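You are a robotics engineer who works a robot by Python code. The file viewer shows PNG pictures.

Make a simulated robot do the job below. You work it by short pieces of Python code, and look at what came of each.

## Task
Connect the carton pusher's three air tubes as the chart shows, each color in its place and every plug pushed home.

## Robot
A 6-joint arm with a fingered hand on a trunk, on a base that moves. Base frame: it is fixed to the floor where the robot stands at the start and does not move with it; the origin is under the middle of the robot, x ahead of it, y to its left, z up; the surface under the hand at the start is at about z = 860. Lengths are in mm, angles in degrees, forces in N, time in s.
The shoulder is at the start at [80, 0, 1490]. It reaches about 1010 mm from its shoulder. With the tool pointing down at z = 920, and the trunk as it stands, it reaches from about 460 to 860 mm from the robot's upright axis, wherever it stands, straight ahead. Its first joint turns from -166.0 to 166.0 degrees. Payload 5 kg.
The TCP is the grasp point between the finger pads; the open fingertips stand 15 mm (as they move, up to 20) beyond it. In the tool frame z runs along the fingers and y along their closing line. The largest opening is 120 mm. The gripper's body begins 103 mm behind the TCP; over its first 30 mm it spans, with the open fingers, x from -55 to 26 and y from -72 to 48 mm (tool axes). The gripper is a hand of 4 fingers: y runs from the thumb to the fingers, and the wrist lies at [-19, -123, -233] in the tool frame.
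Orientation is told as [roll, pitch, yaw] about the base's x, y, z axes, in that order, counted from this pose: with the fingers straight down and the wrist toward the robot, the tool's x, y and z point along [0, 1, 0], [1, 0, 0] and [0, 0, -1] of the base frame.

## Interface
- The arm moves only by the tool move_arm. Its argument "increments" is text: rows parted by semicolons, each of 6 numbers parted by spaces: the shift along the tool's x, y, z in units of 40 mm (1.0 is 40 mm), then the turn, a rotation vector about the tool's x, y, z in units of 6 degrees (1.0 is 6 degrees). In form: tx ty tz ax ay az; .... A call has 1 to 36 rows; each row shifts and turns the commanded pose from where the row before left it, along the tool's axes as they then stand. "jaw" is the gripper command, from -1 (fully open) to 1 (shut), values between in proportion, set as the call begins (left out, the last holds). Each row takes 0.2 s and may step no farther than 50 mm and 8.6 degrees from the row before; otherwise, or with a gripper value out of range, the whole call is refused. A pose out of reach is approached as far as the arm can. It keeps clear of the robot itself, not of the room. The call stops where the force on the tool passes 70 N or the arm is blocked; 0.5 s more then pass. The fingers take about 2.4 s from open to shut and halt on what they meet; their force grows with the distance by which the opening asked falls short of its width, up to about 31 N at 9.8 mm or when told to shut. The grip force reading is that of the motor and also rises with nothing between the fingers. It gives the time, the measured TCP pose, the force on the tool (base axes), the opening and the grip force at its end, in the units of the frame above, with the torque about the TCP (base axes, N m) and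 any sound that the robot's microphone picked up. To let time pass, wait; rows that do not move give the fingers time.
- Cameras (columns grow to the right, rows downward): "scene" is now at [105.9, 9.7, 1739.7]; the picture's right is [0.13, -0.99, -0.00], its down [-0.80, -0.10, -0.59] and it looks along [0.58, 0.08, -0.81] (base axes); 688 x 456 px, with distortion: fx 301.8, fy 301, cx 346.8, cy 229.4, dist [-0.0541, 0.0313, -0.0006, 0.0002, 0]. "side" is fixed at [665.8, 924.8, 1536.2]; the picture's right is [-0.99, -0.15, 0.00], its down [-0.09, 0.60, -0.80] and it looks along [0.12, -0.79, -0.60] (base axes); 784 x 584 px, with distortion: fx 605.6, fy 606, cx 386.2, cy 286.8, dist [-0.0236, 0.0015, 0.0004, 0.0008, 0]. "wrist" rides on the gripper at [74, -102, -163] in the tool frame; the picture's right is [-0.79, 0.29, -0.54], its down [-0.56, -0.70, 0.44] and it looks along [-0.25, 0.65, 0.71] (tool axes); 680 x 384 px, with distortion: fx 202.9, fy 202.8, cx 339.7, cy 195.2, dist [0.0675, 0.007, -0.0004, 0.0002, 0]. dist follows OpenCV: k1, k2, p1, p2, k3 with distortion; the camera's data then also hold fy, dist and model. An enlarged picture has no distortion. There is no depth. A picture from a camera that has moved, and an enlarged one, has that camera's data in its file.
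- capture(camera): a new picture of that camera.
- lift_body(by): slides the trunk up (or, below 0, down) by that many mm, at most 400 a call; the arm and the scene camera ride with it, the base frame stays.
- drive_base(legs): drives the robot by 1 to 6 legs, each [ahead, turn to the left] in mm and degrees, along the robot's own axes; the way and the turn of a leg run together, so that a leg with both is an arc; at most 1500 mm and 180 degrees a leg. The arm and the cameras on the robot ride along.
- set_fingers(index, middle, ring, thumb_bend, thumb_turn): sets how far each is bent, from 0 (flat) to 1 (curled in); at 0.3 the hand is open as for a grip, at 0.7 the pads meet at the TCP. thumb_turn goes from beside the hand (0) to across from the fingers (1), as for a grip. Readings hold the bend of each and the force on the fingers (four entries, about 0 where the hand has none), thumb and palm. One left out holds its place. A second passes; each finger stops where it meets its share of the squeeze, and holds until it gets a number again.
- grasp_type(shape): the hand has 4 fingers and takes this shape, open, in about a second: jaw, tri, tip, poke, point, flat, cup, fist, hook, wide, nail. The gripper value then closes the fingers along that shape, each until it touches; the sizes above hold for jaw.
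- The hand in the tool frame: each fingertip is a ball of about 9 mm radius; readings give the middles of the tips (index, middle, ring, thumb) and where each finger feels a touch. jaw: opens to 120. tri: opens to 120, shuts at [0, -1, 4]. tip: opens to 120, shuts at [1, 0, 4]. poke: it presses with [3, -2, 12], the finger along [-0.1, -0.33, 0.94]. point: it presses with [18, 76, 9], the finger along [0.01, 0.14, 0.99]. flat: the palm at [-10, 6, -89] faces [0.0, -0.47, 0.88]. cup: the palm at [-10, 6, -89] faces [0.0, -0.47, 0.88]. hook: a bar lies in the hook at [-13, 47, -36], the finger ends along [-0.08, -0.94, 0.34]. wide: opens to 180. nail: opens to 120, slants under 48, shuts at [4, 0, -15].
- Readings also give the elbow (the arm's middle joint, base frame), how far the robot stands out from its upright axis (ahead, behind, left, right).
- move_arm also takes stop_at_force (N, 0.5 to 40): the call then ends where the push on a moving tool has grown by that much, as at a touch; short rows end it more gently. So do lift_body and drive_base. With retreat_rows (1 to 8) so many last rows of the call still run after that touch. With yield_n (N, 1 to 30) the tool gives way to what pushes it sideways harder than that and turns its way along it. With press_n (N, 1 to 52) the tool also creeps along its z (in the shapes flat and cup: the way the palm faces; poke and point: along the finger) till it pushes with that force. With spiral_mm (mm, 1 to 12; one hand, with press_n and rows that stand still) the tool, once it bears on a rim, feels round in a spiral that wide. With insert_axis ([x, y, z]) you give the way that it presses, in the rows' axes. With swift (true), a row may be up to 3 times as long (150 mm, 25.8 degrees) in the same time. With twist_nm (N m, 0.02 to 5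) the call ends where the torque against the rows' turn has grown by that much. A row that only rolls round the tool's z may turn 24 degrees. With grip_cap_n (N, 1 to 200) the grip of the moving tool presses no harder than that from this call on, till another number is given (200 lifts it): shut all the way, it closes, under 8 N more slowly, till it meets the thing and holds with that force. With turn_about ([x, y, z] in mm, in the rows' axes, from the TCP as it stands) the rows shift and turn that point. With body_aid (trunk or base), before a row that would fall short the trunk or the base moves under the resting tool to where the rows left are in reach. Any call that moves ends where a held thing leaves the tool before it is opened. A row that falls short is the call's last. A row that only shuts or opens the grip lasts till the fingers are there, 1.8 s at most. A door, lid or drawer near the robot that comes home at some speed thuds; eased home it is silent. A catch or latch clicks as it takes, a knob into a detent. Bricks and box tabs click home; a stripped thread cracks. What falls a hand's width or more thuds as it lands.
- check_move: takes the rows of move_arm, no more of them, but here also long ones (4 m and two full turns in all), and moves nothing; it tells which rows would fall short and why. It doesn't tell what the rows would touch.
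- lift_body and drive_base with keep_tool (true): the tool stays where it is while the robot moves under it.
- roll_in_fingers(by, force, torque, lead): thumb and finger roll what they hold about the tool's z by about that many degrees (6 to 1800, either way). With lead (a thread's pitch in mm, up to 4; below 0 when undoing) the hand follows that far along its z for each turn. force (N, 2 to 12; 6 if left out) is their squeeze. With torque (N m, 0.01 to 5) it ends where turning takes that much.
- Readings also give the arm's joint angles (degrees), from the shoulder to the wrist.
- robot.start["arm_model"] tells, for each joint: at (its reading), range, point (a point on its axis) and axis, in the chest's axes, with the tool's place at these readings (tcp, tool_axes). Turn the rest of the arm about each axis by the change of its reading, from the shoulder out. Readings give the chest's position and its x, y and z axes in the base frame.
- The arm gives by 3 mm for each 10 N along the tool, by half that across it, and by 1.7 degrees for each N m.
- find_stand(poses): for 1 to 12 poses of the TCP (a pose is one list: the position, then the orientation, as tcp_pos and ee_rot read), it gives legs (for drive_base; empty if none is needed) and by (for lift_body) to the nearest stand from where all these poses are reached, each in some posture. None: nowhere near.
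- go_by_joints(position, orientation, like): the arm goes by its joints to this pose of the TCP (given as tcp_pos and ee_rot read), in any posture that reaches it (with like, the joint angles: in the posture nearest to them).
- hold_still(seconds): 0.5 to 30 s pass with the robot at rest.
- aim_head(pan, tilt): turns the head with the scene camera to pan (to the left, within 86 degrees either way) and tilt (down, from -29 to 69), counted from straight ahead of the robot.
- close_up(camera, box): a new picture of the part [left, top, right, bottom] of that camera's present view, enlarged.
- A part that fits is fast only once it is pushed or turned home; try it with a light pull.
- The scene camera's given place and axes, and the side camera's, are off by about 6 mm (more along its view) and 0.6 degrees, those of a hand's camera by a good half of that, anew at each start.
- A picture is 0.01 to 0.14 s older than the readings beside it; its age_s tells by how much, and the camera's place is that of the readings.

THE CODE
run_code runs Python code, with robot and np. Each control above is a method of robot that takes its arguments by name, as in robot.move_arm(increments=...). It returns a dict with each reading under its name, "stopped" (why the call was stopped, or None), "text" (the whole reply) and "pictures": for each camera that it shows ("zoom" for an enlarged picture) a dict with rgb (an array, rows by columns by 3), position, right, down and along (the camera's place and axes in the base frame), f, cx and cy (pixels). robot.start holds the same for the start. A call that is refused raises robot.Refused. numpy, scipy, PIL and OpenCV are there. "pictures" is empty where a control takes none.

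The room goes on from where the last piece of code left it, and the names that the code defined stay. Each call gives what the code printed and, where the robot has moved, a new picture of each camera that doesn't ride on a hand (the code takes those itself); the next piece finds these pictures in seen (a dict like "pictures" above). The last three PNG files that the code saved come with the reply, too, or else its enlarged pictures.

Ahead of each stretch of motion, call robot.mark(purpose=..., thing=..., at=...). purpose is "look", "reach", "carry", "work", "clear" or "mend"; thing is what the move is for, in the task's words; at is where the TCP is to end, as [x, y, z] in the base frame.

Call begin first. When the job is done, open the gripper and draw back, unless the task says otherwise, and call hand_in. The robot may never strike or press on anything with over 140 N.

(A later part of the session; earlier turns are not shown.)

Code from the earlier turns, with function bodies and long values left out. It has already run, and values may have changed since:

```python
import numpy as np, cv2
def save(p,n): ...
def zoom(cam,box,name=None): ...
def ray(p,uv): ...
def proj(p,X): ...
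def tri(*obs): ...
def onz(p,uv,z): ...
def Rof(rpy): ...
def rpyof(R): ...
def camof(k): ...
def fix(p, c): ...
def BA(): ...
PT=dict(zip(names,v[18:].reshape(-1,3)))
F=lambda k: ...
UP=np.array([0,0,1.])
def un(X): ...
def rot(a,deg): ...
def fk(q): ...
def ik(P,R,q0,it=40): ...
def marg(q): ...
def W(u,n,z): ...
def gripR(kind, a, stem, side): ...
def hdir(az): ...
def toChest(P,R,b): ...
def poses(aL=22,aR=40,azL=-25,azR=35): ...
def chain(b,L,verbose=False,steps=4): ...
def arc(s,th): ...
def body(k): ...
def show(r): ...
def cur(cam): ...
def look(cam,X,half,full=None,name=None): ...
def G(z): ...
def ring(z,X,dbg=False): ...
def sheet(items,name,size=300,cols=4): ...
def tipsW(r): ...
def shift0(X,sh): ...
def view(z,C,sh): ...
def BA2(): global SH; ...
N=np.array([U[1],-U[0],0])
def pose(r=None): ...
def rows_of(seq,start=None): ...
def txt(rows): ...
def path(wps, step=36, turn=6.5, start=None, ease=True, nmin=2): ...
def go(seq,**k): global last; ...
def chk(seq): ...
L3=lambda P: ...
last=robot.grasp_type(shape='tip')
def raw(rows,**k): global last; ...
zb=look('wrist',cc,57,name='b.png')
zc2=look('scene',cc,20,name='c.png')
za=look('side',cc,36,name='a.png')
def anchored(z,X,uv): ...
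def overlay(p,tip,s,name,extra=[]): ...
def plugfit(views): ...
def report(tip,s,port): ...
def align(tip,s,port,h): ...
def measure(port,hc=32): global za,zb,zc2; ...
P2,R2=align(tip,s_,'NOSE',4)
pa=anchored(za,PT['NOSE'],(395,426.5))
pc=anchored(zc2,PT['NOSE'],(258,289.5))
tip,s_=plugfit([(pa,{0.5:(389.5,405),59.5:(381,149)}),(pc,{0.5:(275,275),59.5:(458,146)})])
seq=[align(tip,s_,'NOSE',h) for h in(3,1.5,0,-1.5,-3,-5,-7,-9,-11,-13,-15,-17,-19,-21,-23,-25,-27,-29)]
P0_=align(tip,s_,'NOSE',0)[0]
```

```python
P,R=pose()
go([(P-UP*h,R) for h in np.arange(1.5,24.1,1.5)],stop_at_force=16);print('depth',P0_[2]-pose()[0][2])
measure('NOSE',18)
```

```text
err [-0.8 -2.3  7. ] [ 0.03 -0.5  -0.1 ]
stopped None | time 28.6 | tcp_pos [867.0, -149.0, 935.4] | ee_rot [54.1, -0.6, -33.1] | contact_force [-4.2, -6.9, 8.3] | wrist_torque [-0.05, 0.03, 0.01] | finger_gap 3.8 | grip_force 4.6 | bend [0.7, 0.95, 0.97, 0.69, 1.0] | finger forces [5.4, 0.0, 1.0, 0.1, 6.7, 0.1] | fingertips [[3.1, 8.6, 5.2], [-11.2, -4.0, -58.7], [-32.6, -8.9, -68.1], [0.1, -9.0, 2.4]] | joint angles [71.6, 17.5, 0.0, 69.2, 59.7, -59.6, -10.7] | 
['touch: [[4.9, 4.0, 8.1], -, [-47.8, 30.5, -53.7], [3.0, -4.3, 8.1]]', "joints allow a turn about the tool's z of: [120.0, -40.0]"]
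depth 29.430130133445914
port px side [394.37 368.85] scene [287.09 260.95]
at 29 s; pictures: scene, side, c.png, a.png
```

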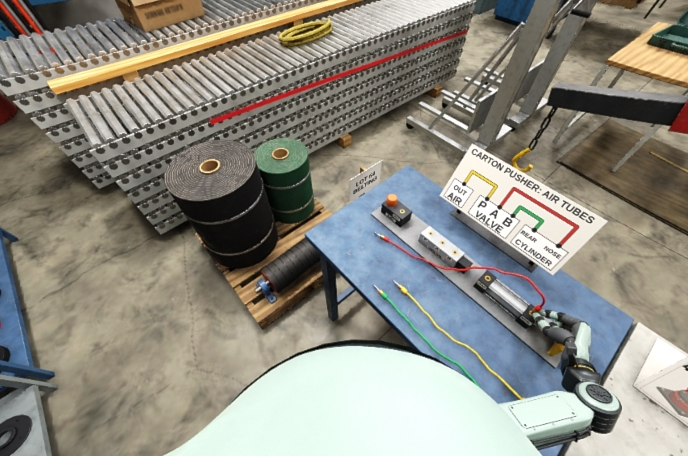

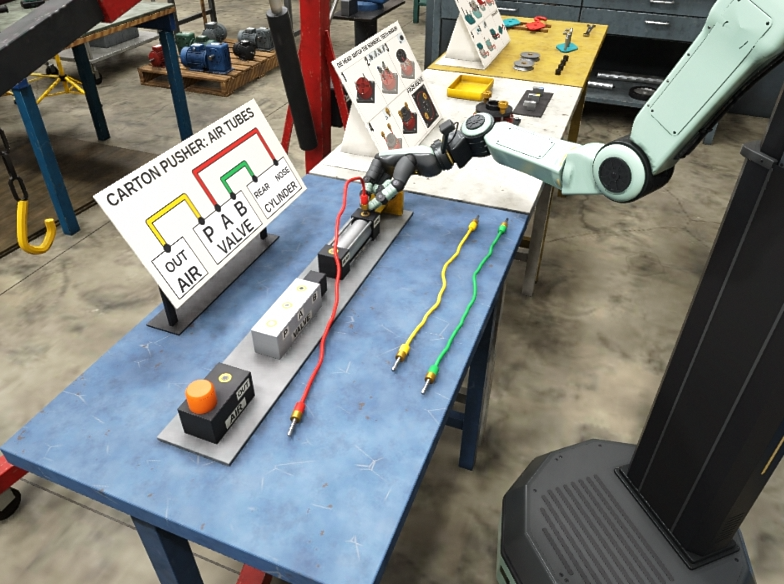

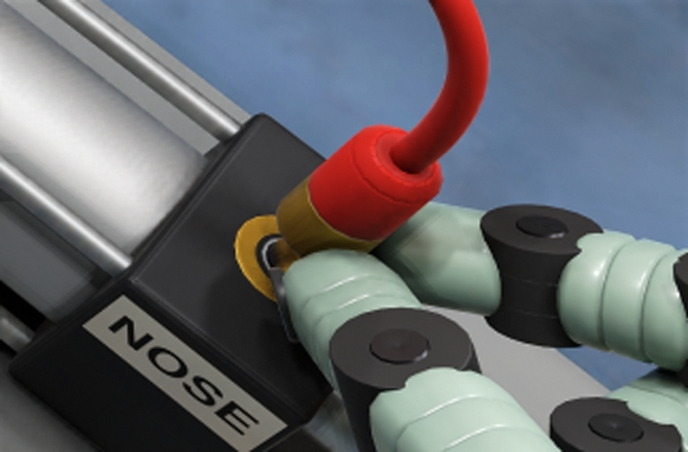

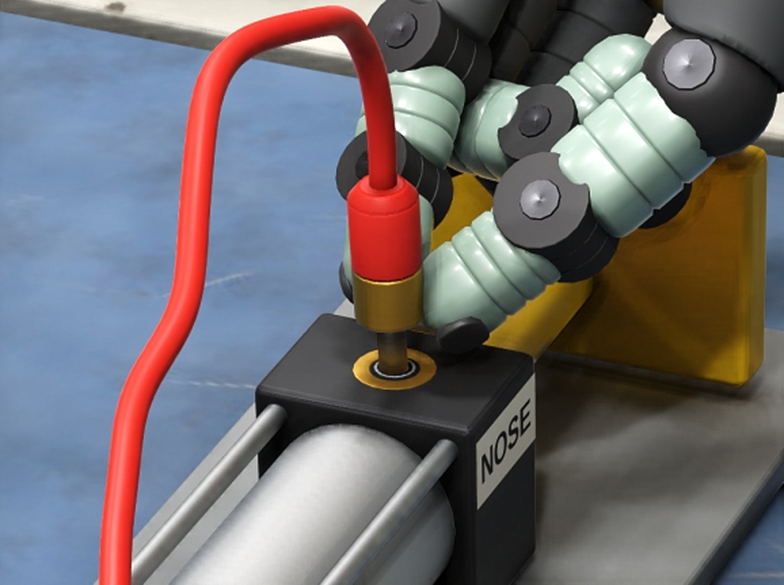

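```python
pa=anchored(za,PT['NOSE'],(395,368.5));pc=anchored(zc2,PT['NOSE'],(287,261))
bk,e=tri((pa,(382,182)),(pc,(407,156)));print(bk-PT['NOSE'],e)
GM=np.array([1.7,-1.5,4.0])
Rr=gripR('R',52,-UP,hdir(70));Pr=PT['NOSE']+UP*(bk[2]-PT['NOSE'][2]-11)-Rr@GM
robot.mark(purpose='mend',thing="red tube's plug in NOSE",at=L3(Pr))
P,R=pose()
seq=[(P,R)]*3+path([(Pr,Rr)],step=6,turn=4)
go(seq,jaw=0.45)
measure('NOSE',25);zb=look('wrist',PT['NOSE']+UP*30,57,name='b.png')
```

```text
[ 1.46  1.77 44.71] [0.1, 0.1]
err [ 0.62  3.03 -6.61] [ 0.19  0.11 -0.08]
stopped None | time 33.2 | tcp_pos [872.6, -138.8, 948.0] | ee_rot [38.1, 0.2, -33.0] | contact_force [-0.3, -0.3, 0.2] | wrist_torque [-0.01, 0.01, -0.01] | finger_gap 31.1 | grip_force 0.1 | bend [0.58, 0.93, 0.95, 0.6, 1.0] | finger forces [0.1, 0.0, 0.1, 0.0, 0.0, 0.0] | fingertips [[1.5, 25.2, 4.9], [-10.6, -3.8, -56.2], [-33.9, -7.8, -65.7], [0.1, -27.4, 3.8]] | joint angles [65.5, 15.8, 0.0, 82.7, 37.2, -62.5, 2.1] | 
["joints allow a turn about the tool's z of: [130.0, -70.0]"]
port px side [394.37 397.25] scene [276.65 273.9 ]
at 33 s; pictures: scene, side, c.png, a.png, b.png
```

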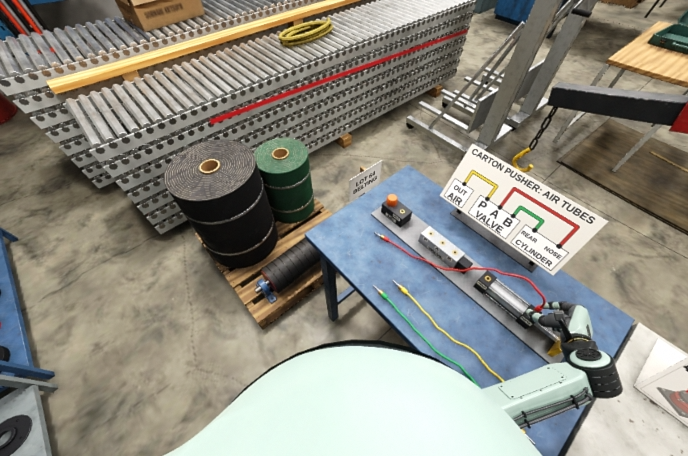

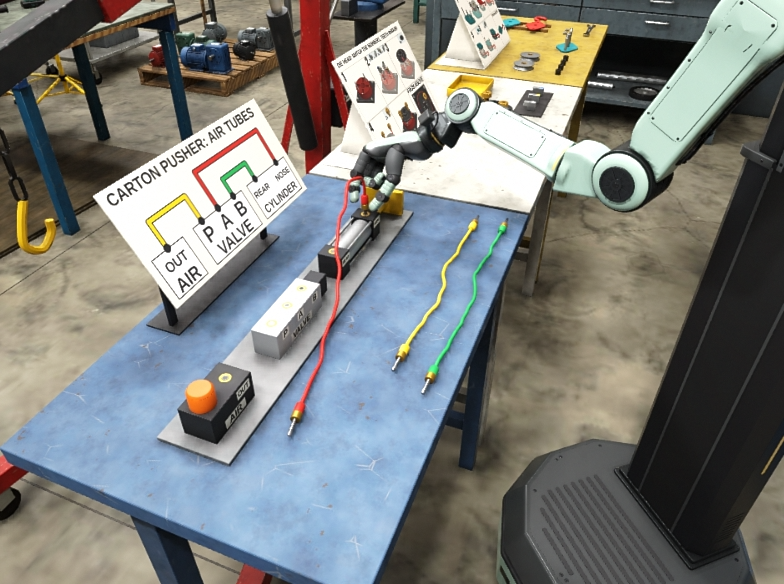

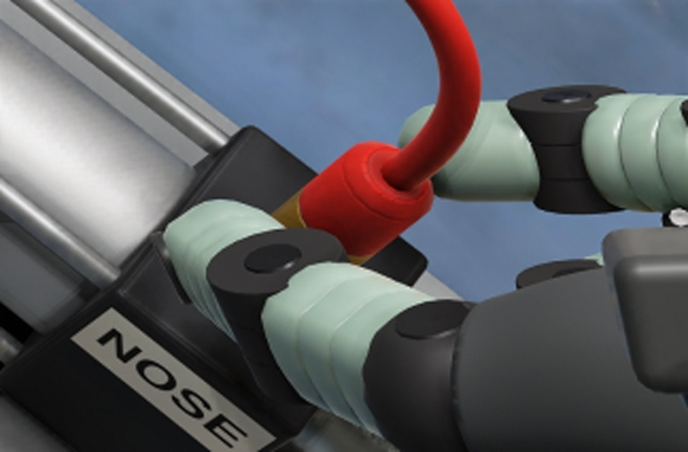

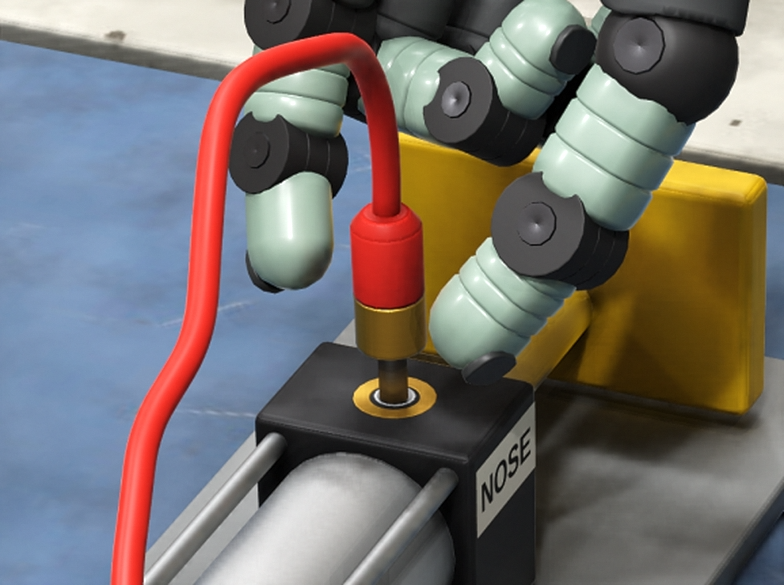

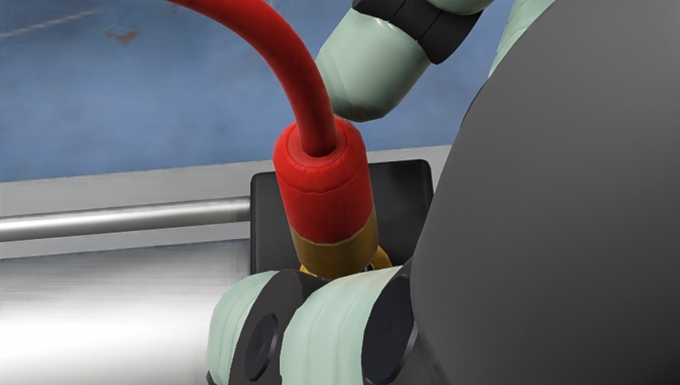

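```python
pa=anchored(za,PT['NOSE'],(395,397));pc=G(zc2)
bk,e=tri((pa,(386,211)),(pc,(399,174)),(G(zb),(316,143)));print(bk-PT['NOSE'],e)
T=tipsW(last)
for p in(pa,pc,G(zb)): print(proj(p,T[0]),proj(p,T[3]),proj(p,bk))
ti,e1=tri((pa,(290,250)),(G(zb),(360,80)),(pc,(444,148)));th,e2=tri((pa,(474,325)),(pc,(212,247)));print(ti-T[0],e1,th-T[3],e2)
P,R=pose();s_=PT['NOSE']-bk;s_/=np.linalg.norm(s_);print(R.T@(bk+11*s_-P))
```

```text
[ 0.54  2.11 45.06] [0.1, 0.7, 0.6]
[293.56 252.92] [483.2  331.69] [386.56 210.59]
[451.2  153.68] [223.96 266.29] [395.35 170.96]
[365.83  81.42] [281.   350.71] [319.82 142.72]
[0.13 1.25 0.92] [0.5, 0.2, 0.5] [0.92 3.42 2.99] [0.5, 0.5]
[ 4.95 -0.92 -2.29]
at 33 s; pictures: none, as the robot has not moved
```

```python
P,R=pose();P2=P+R@np.array([3.2,0.3,-5.8])
go([(P+(P2-P)*f,R) for f in(.5,1,1)])
raw([np.zeros(6)],jaw=1)
measure('NOSE',25);zb=look('wrist',PT['NOSE']+UP*30,57,name='b.png')
```

```text
err [-0.09  0.67  0.46] [-0.05 -0.08 -0.  ]
stopped None | time 33.9 | tcp_pos [872.2, -139.2, 955.0] | ee_rot [38.1, 0.1, -33.0] | contact_force [0.4, 0.0, 0.0] | wrist_torque [0.04, -0.01, -0.02] | finger_gap 31.1 | grip_force 0.0 | bend [0.58, 0.93, 0.95, 0.6, 1.0] | finger forces [0.0, 0.0, 0.0, 0.0, 0.0, 0.0] | fingertips [[1.5, 25.2, 4.9], [-10.6, -3.8, -56.2], [-33.9, -7.8, -65.7], [0.1, -27.4, 3.8]] | joint angles [65.6, 15.9, 0.0, 83.7, 36.9, -63.4, 2.7] | 
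["joints allow a turn about the tool's z of: [130.0, -70.0]"]
stopped None | time 35.6 | tcp_pos [872.3, -137.7, 953.8] | ee_rot [38.1, 0.3, -33.0] | contact_force [-2.1, 1.0, 0.5] | wrist_torque [0.02, 0.05, 0.02] | finger_gap 8.9 | grip_force 19.3 | bend [0.67, 0.97, 0.99, 0.67, 1.0] | finger forces [28.3, 0.0, 0.1, 0.0, 30.2, 0.1] | fingertips [[3.3, 13.3, 4.6], [-11.4, -3.7, -63.6], [-32.3, -8.2, -72.0], [-0.1, -13.5, 3.3]] | joint angles [65.5, 15.8, 0.0, 83.7, 36.9, -63.4, 2.7] | 
['mean force: [-0.4, 0.27, 0.24]', 'touch: [[1.7, 7.6, 3.5], -, -, [-0.4, -7.2, 3.5]]', "joints allow a turn about the tool's z of: [130.0, -70.0]"]
port px side [394.37 397.25] scene [276.62 273.7 ]
at 36 s; pictures: scene, side, c.png, a.png, b.png
```

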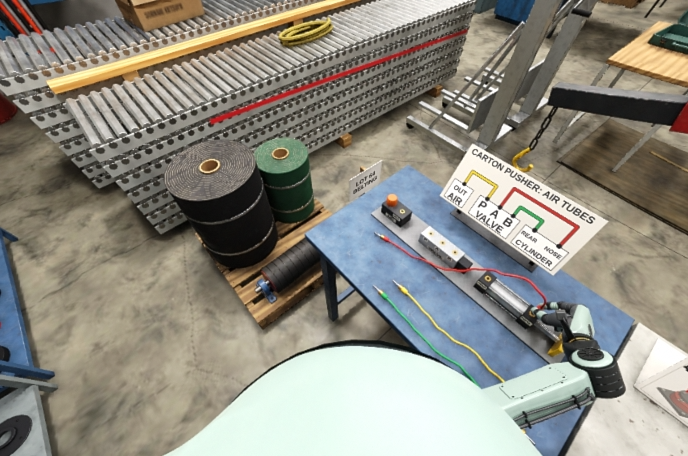

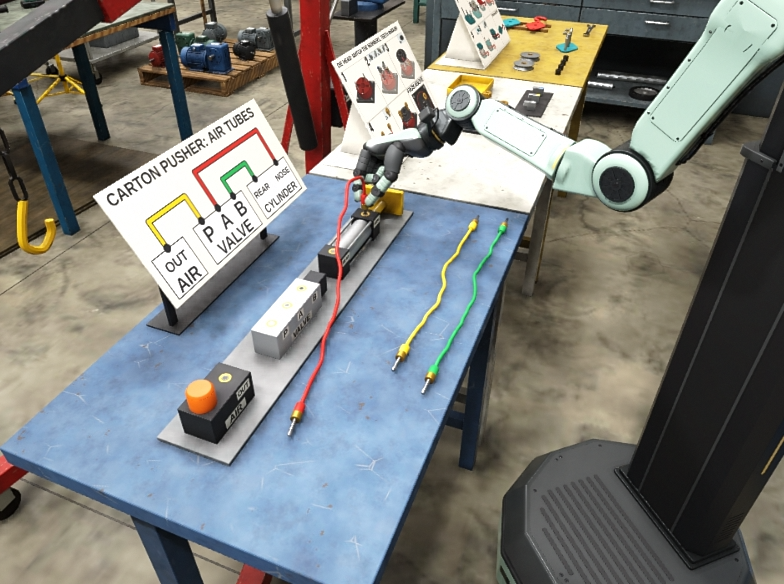

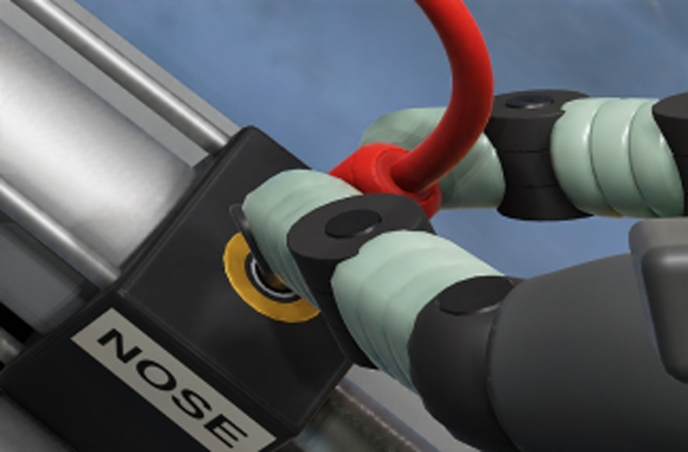

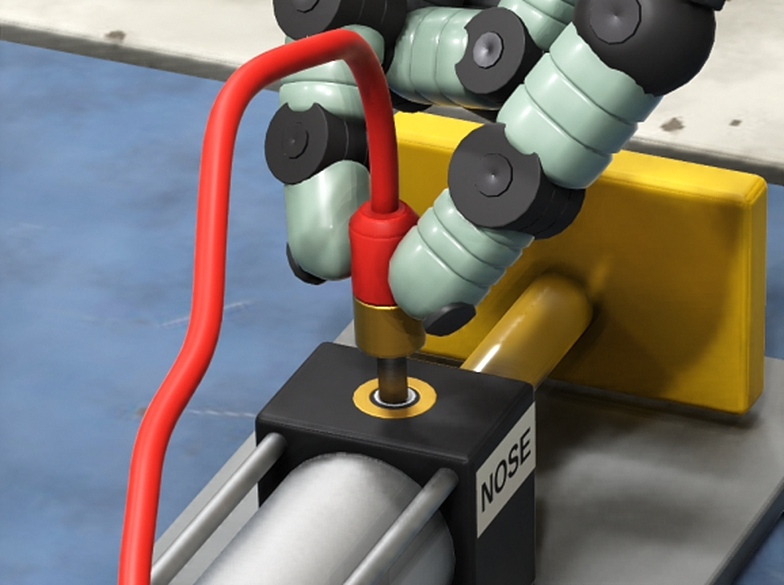

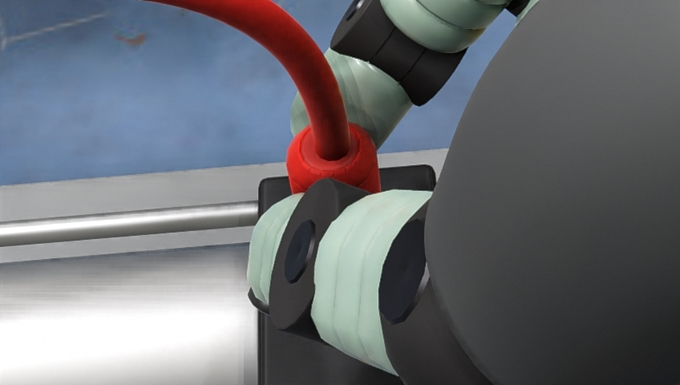

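```python
P,R=pose();P=P+UP*.5
robot.mark(purpose='work',thing="red tube's plug into NOSE",at=L3(P-UP*15))
seq=[(P-UP*h-N*min(h*.4,1.3),R) for h in np.arange(1,10.1,1.5)]
r=raw(rows_of(seq,(P,R)),stop_at_force=25)
measure('NOSE',20)
```

```text
stopped None | time 37.4 | tcp_pos [872.0, -139.8, 951.8] | ee_rot [38.2, -0.2, -32.9] | contact_force [-1.4, 2.1, 8.5] | wrist_torque [0.02, -0.04, 0.0] | finger_gap 9.3 | grip_force 31.3 | bend [0.67, 1.0, 1.0, 0.67, 1.0] | finger forces [30.0, 0.0, 0.1, 0.0, 32.4, 0.1] | fingertips [[3.3, 13.3, 4.6], [-11.0, -2.6, -69.7], [-33.4, -5.0, -78.0], [1.2, -14.2, 2.9]] | joint angles [65.7, 15.9, 0.0, 82.7, 37.6, -62.4, 1.8] | 
['touch: [[2.1, 7.7, 3.4], -, -, [0.7, -7.0, 1.9]]', "joints allow a turn about the tool's z of: [130.0, -70.0]"]
port px side [394.37 378.55] scene [292.51 265.3 ]
at 37 s; pictures: scene, side, c.png, a.png
```

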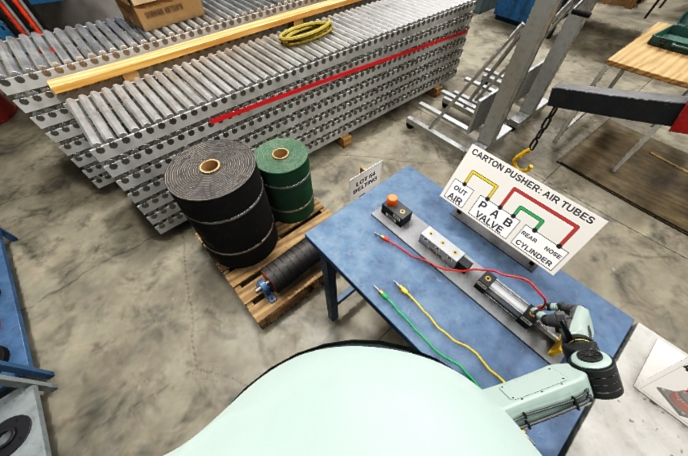

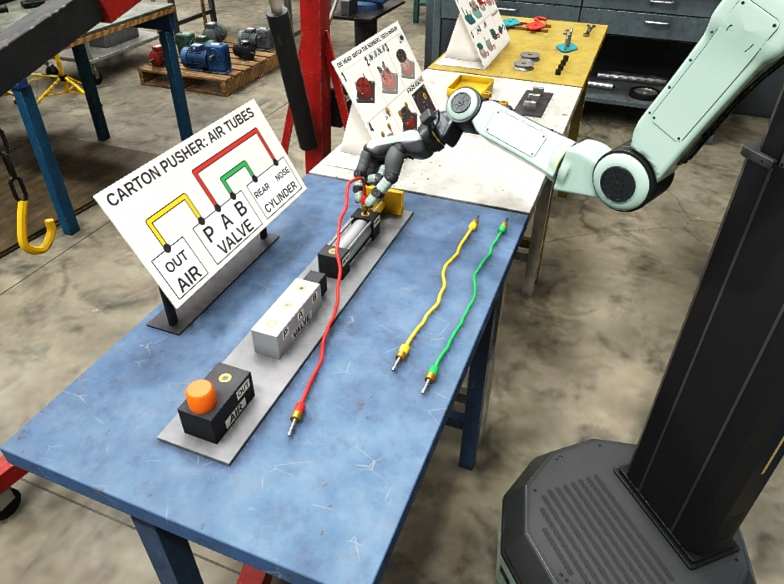

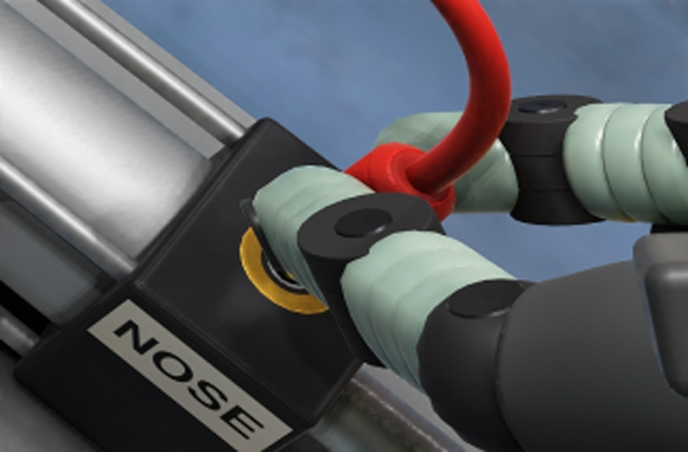

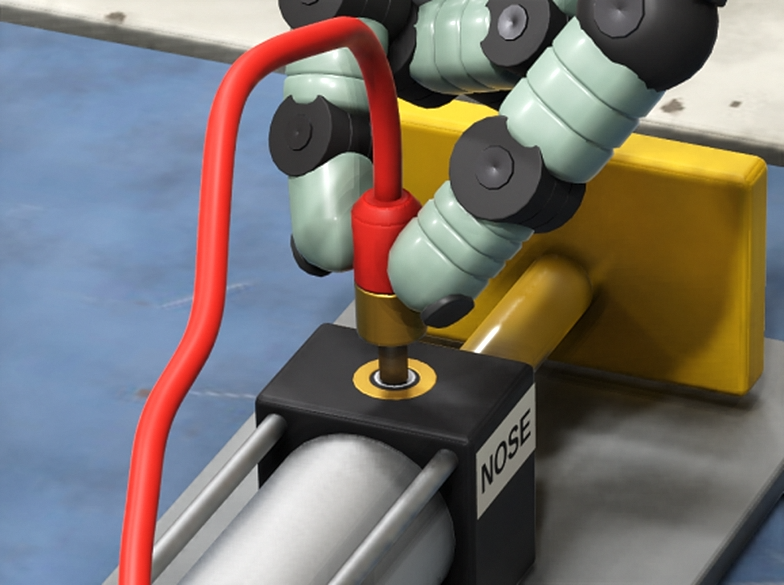

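```python
P,R=pose();dn=[float(x) for x in (R.T@-UP)]
r=raw([np.zeros(6)]*8,press_n=18,insert_axis=dn)
measure('NOSE',20)
```

```text
stopped None | time 39.3 | tcp_pos [872.0, -139.6, 941.3] | ee_rot [38.2, -0.2, -32.9] | contact_force [-1.5, 1.7, 10.1] | wrist_torque [0.02, -0.01, 0.02] | finger_gap 9.2 | grip_force 30.9 | bend [0.67, 1.0, 1.0, 0.67, 1.0] | finger forces [30.6, 0.0, 0.1, 0.0, 32.3, 0.0] | fingertips [[3.9, 13.8, 4.0], [-11.0, -2.6, -69.7], [-33.4, -5.0, -78.0], [1.2, -14.2, 2.9]] | joint angles [65.7, 15.7, 0.0, 81.1, 38.2, -61.0, 0.6] | 
['mean force: [-1.82, 2.29, 12.49]', 'touch: [[2.0, 8.7, 3.7], -, -, [0.9, -6.5, 3.1]]', "joints allow a turn about the tool's z of: [130.0, -70.0]", 'heard: snap']
port px side [394.37 378.55] scene [292.2  264.66]
at 39 s; pictures: scene, side, c.png, a.png
```

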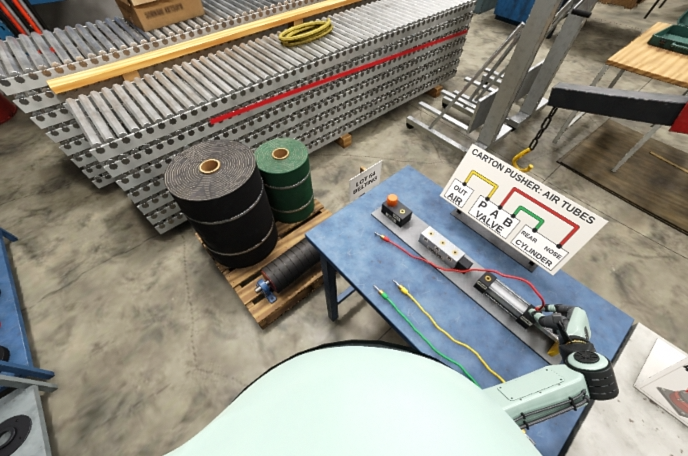

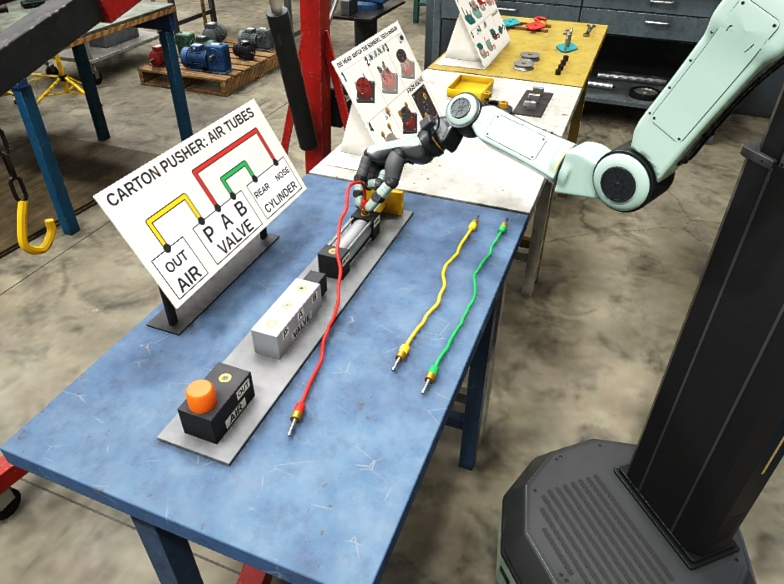

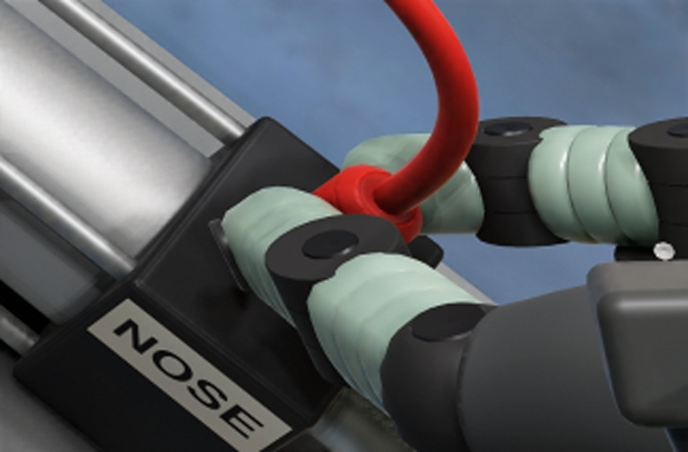

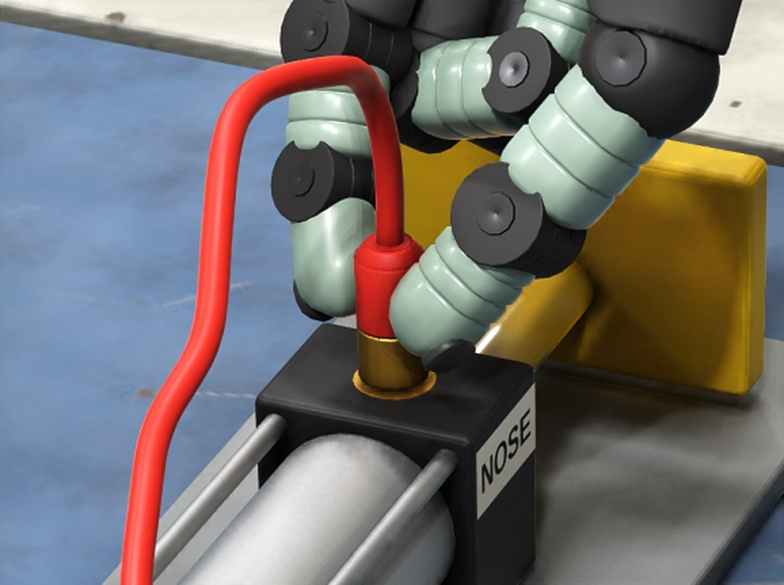

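```python
r=raw([np.zeros(6)]*6,press_n=18,insert_axis=dn)
cc=PT['NOSE']+UP*12
zA=look('side',cc,22,name='a.png');print(proj(G(zA),PT['NOSE']))
```

```text
stopped None | time 40.7 | tcp_pos [871.6, -139.0, 939.3] | ee_rot [38.4, -0.5, -33.0] | contact_force [-1.8, 1.8, 17.4] | wrist_torque [0.02, 0.02, 0.02] | finger_gap 9.8 | grip_force 31.1 | bend [0.68, 1.0, 1.0, 0.67, 1.0] | finger forces [30.7, 0.0, 0.0, 0.0, 33.5, 0.0] | fingertips [[3.9, 13.8, 4.0], [-11.0, -2.6, -69.7], [-33.4, -5.0, -78.0], [1.7, -13.6, 3.2]] | joint angles [65.7, 15.8, 0.0, 80.5, 38.6, -60.5, 0.1] | 
['mean force: [-2.31, 2.94, 15.28]', 'touch: [[2.5, 6.9, 4.0], -, -, [1.0, -7.0, 2.4]]', "joints allow a turn about the tool's z of: [130.0, -70.0]"]
[396.59 373.8 ]
at 41 s; pictures: scene, side, a.png
```

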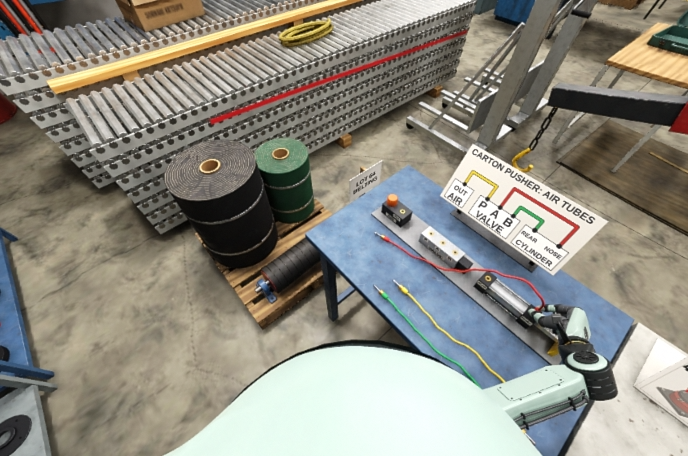

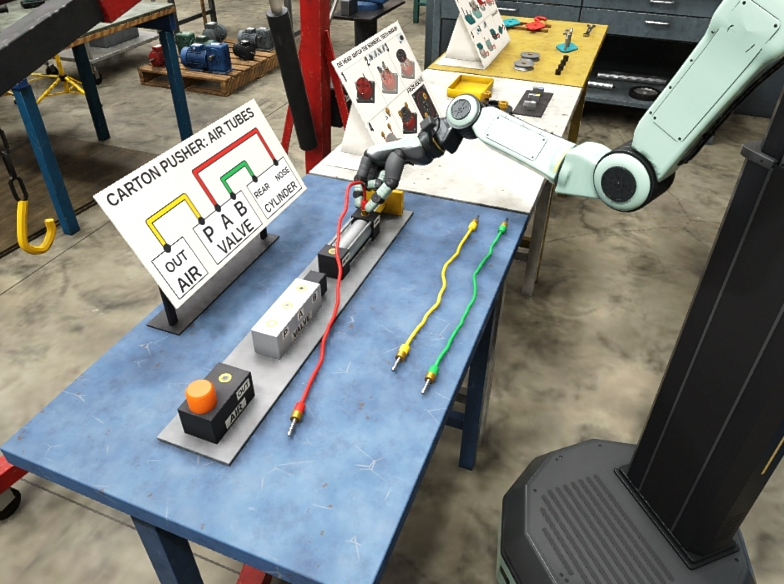

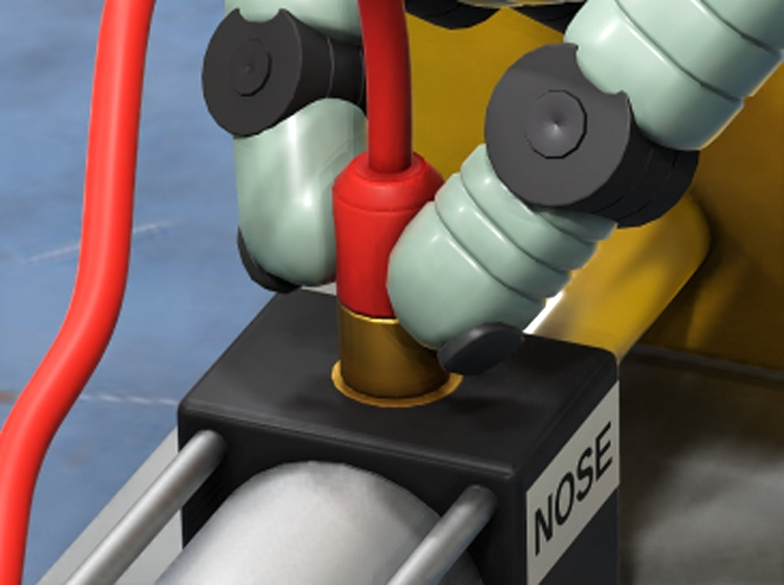

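```python
P,R=pose()
r=raw(rows_of([(P+UP*h,R) for h in(3,6,9,11,13,15,16.5,18)]+[(P+UP*18,R)]*2),stop_at_force=23)
zA=look('side',cc,22,name='a.png')
```

```text
stopped None | time 43.2 | tcp_pos [873.1, -135.5, 943.7] | ee_rot [38.0, 0.3, -32.9] | contact_force [-1.4, 2.3, -1.8] | wrist_torque [0.07, 0.06, 0.07] | finger_gap 7.5 | grip_force 30.9 | bend [0.68, 1.0, 1.0, 0.67, 1.0] | finger forces [30.1, 0.0, 0.1, 0.0, 30.8, 0.1] | fingertips [[3.4, 12.7, 4.4], [-11.3, -2.3, -70.2], [-33.4, -5.0, -78.0], [-2.8, -13.1, 2.6]] | joint angles [65.4, 15.7, 0.0, 82.2, 37.3, -62.2, 1.8] | 
['mean force: [-2.16, 1.44, -1.19]', 'touch: [[0.4, 7.0, 3.3], -, -, [-2.9, -6.7, 2.3]]', "joints allow a turn about the tool's z of: [130.0, -70.0]"]
at 43 s; pictures: scene, side, a.png
```

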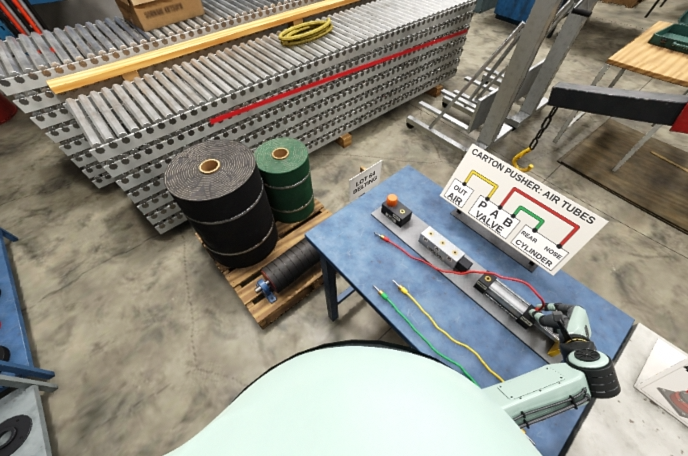

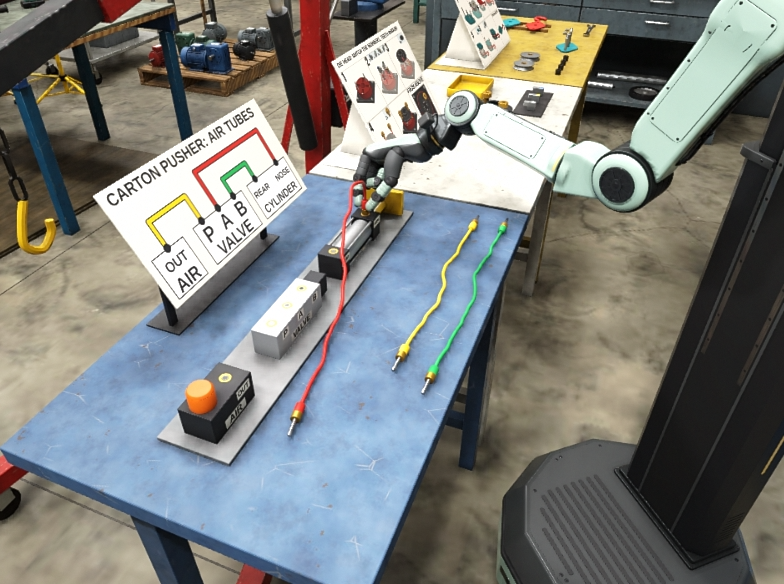

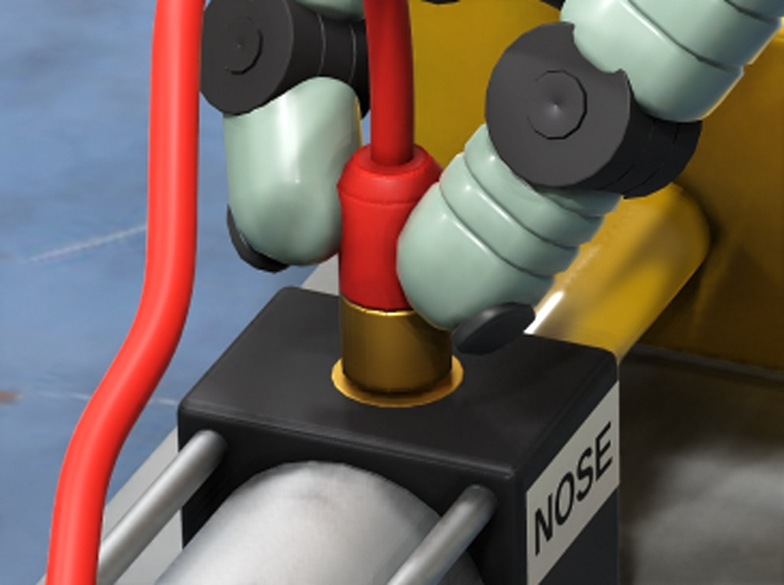

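```python
P,R=pose()
r=raw(rows_of([(P+UP*h,R) for h in(1.3,2.6,4,4,4)]),stop_at_force=4.5)
zA=look('side',cc,22,name='a.png')
```

```text
stopped None | time 44.6 | tcp_pos [872.8, -138.5, 947.6] | ee_rot [38.0, 0.2, -33.0] | contact_force [-1.1, 1.4, -4.7] | wrist_torque [0.01, -0.04, 0.02] | finger_gap 7.0 | grip_force 30.4 | bend [0.68, 1.0, 1.0, 0.67, 1.0] | finger forces [30.1, 0.1, 0.0, 0.0, 29.1, 0.0] | fingertips [[3.4, 12.7, 4.4], [-11.3, -2.3, -70.2], [-33.4, -5.0, -78.0], [-2.0, -14.0, 3.2]] | joint angles [65.4, 15.7, 0.0, 82.8, 37.2, -62.4, 2.1] | 
['mean force: [-0.53, 0.96, -4.29]', 'touch: [[0.8, 7.0, 2.7], -, -, [-1.6, -7.3, 3.3]]', "joints allow a turn about the tool's z of: [130.0, -70.0]"]
at 45 s; pictures: scene, side, a.png
```

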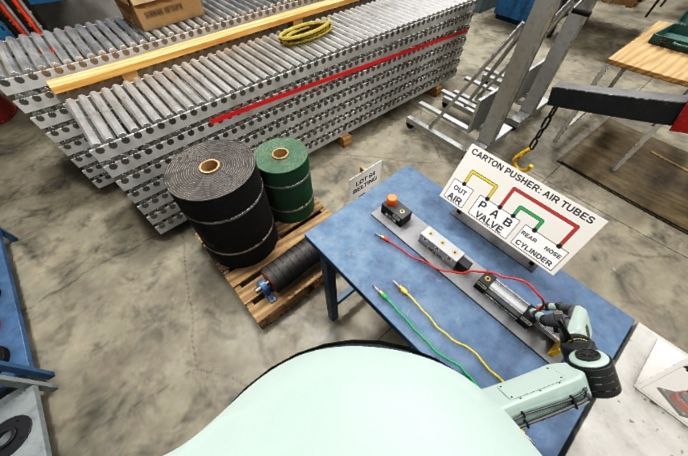

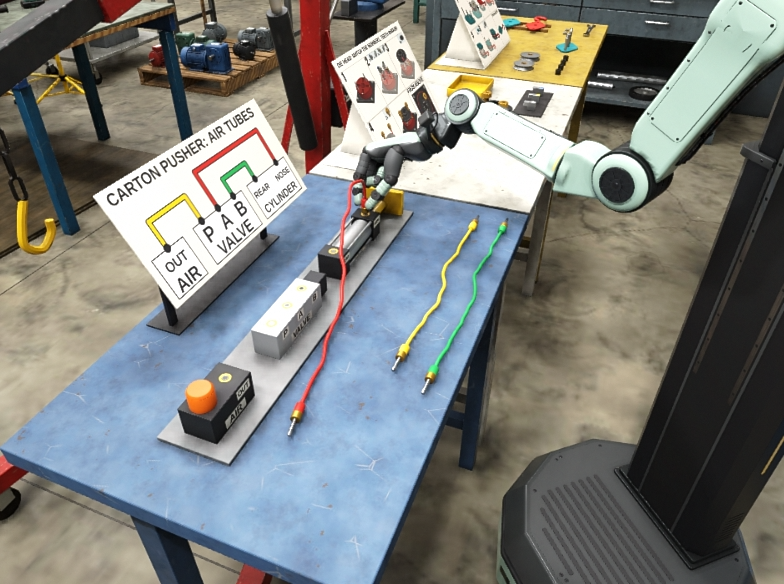

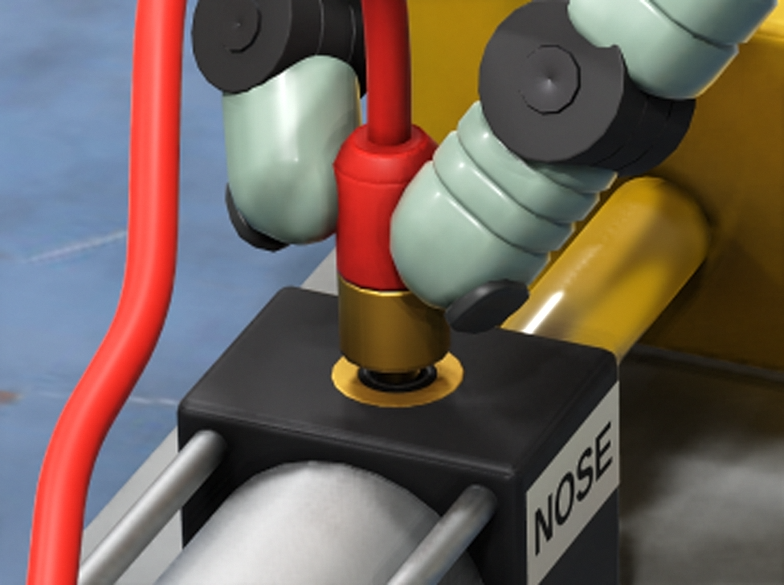

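```python
P,R=pose()
r=raw(rows_of([(P-UP*h,R) for h in(1.5,3,3,3,3)]))
zA=look('side',cc,22,name='a.png')
```

```text
stopped None | time 45.7 | tcp_pos [873.2, -138.2, 947.4] | ee_rot [38.0, -0.1, -33.0] | contact_force [0.9, -1.3, 0.3] | wrist_torque [-0.1, -0.11, 0.05] | finger_gap 7.2 | grip_force 30.8 | bend [0.68, 1.0, 1.0, 0.67, 1.0] | finger forces [30.7, 0.0, 0.0, 0.0, 26.8, 0.0] | fingertips [[1.5, 11.9, 5.3], [-11.3, -2.3, -70.2], [-33.4, -5.0, -78.0], [1.9, -14.9, 2.2]] | joint angles [65.5, 15.7, 0.0, 82.6, 37.5, -62.1, 1.6] | 
['mean force: [1.29, 0.63, -0.07]', 'touch: [[2.6, 7.3, 3.2], -, -, [0.7, -7.1, 3.1]]', "joints allow a turn about the tool's z of: [130.0, -70.0]"]
at 46 s; pictures: scene, side, a.png
```

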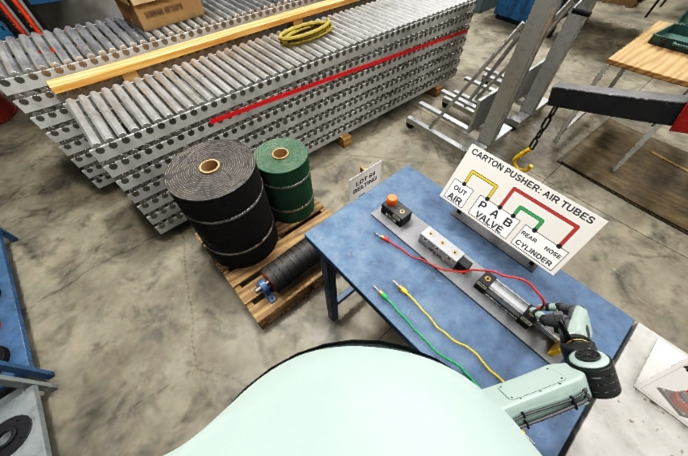

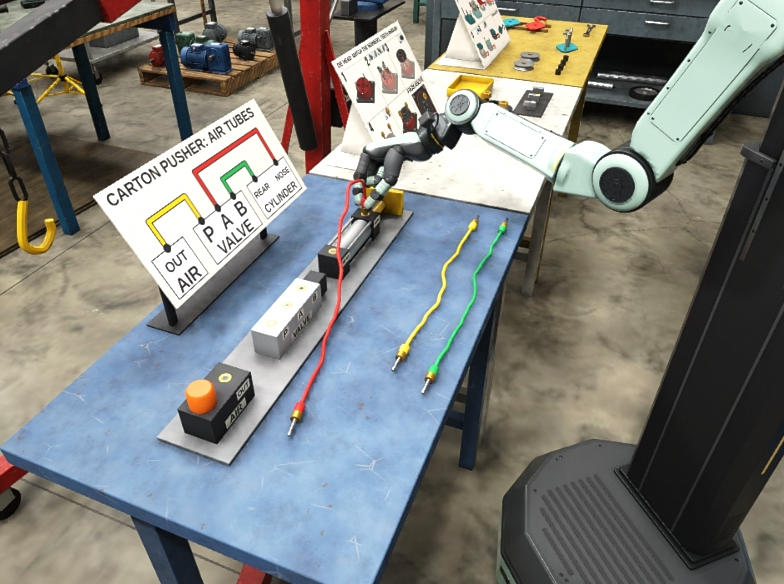

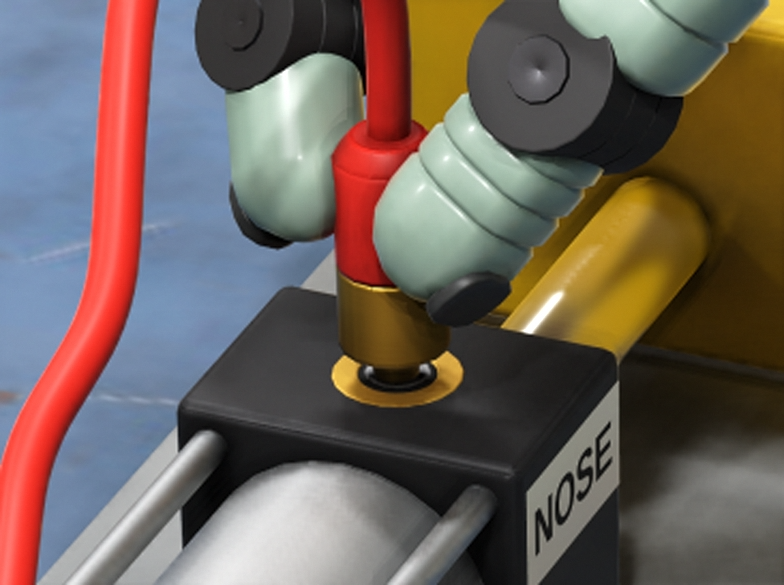

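```python
def edge(z,col):
    # row at which the coloured sleeve gives way to the brass collar, in one image column band
    im=z['rgb'][:,col-3:col+4].astype(float).mean(1);q=im[:,1]/(im[:,0]+1)
    y0=215
    for y in range(y0,400):
        if q[y]>.5 and q[y+2]>.5: return y
def step(h,lat=np.zeros(3),**k):
    global last
    P,R=pose();last=robot.move_arm(increments=txt(rows_of([(P+UP*h+lat,R)]*3)),**k)
    z=look('side',cc,22);print('dz',h,'tcp z',last['tcp_pos'][2],'edge',edge(z,358),last['contact_force'],[l for l in last['text'].split('\n') if l.startswith(('mean','heard'))],last['finger forces'],last['fingertips'][3]);return z
for i in range(12):
    z=step(-2.5)
    if last['contact_force'][2]>26: break
save(z,'a.png')
```

```text
dz -2.5 tcp z 947.1 edge 282 [3.3, -0.2, 1.4] ['mean force: [2.71, -0.38, -0.08]'] [31.5, 0.0, 0.1, 0.0, 27.1, 0.1] [2.5, -13.4, 3.2]
dz -2.5 tcp z 944.9 edge 283 [3.3, -0.3, 4.3] ['mean force: [3.81, 0.04, 4.72]'] [30.7, 0.0, 0.0, 0.1, 26.1, 0.0] [5.5, -14.7, 3.1]
dz -2.5 tcp z 944.5 edge 240 [2.5, 0.5, 8.1] ['mean force: [2.94, 1.08, 7.48]'] [30.6, 0.0, 0.1, 0.0, 27.5, 0.1] [5.5, -14.7, 3.1]
dz -2.5 tcp z 945.1 edge 215 [0.4, 2.1, 10.3] ['mean force: [1.52, 1.65, 11.04]'] [29.8, 0.0, 0.0, 0.1, 28.8, 0.0] [5.5, -14.7, 3.1]
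dz -2.5 tcp z 941.9 edge 251 [2.0, 1.6, 12.2] ['mean force: [2.23, 2.28, 11.42]'] [30.1, 0.1, 0.0, 0.0, 29.0, 0.1] [5.5, -14.7, 3.1]
dz -2.5 tcp z 941.7 edge 312 [1.7, 1.4, 11.5] ['mean force: [1.29, 1.89, 11.95]'] [29.8, 0.0, 0.0, 0.1, 29.7, 0.1] [5.5, -14.7, 3.1]
dz -2.5 tcp z 941.4 edge 312 [1.1, 3.3, 17.6] ['mean force: [1.43, 3.47, 16.4]'] [29.6, 0.0, 0.1, 0.0, 31.1, 0.1] [3.7, -13.9, 3.2]
dz -2.5 tcp z 938.7 edge 266 [0.9, 3.4, 20.6] ['mean force: [1.05, 4.05, 19.82]'] [30.7, 0.0, 0.0, 0.0, 31.5, 0.0] [4.9, -13.1, 3.1]
dz -2.5 tcp z 938.4 edge 249 [0.0, 4.8, 22.9] ['mean force: [0.59, 5.25, 22.79]'] [30.7, 0.0, 0.1, 0.0, 31.6, 0.0] [4.9, -13.1, 3.1]
dz -2.5 tcp z 938.0 edge 247 [3.0, 6.3, 24.0] ['mean force: [2.27, 6.35, 24.06]'] [31.5, 0.1, 0.0, 0.0, 31.4, 0.0] [6.3, -13.3, 3.2]
dz -2.5 tcp z 933.6 edge 236 [4.0, 7.2, 22.9] ['mean force: [3.3, 7.31, 25.28]'] [29.8, 0.1, 0.0, 0.0, 28.8, 0.0] [6.6, -13.3, 2.6]
dz -2.5 tcp z 929.4 edge 226 [7.5, 12.9, 19.4] ['mean force: [6.97, 11.81, 20.87]'] [34.4, 0.0, 0.0, 0.0, 26.8, 0.0] [8.0, -9.0, 0.9]
at 55 s; pictures: scene, side, a.png
```

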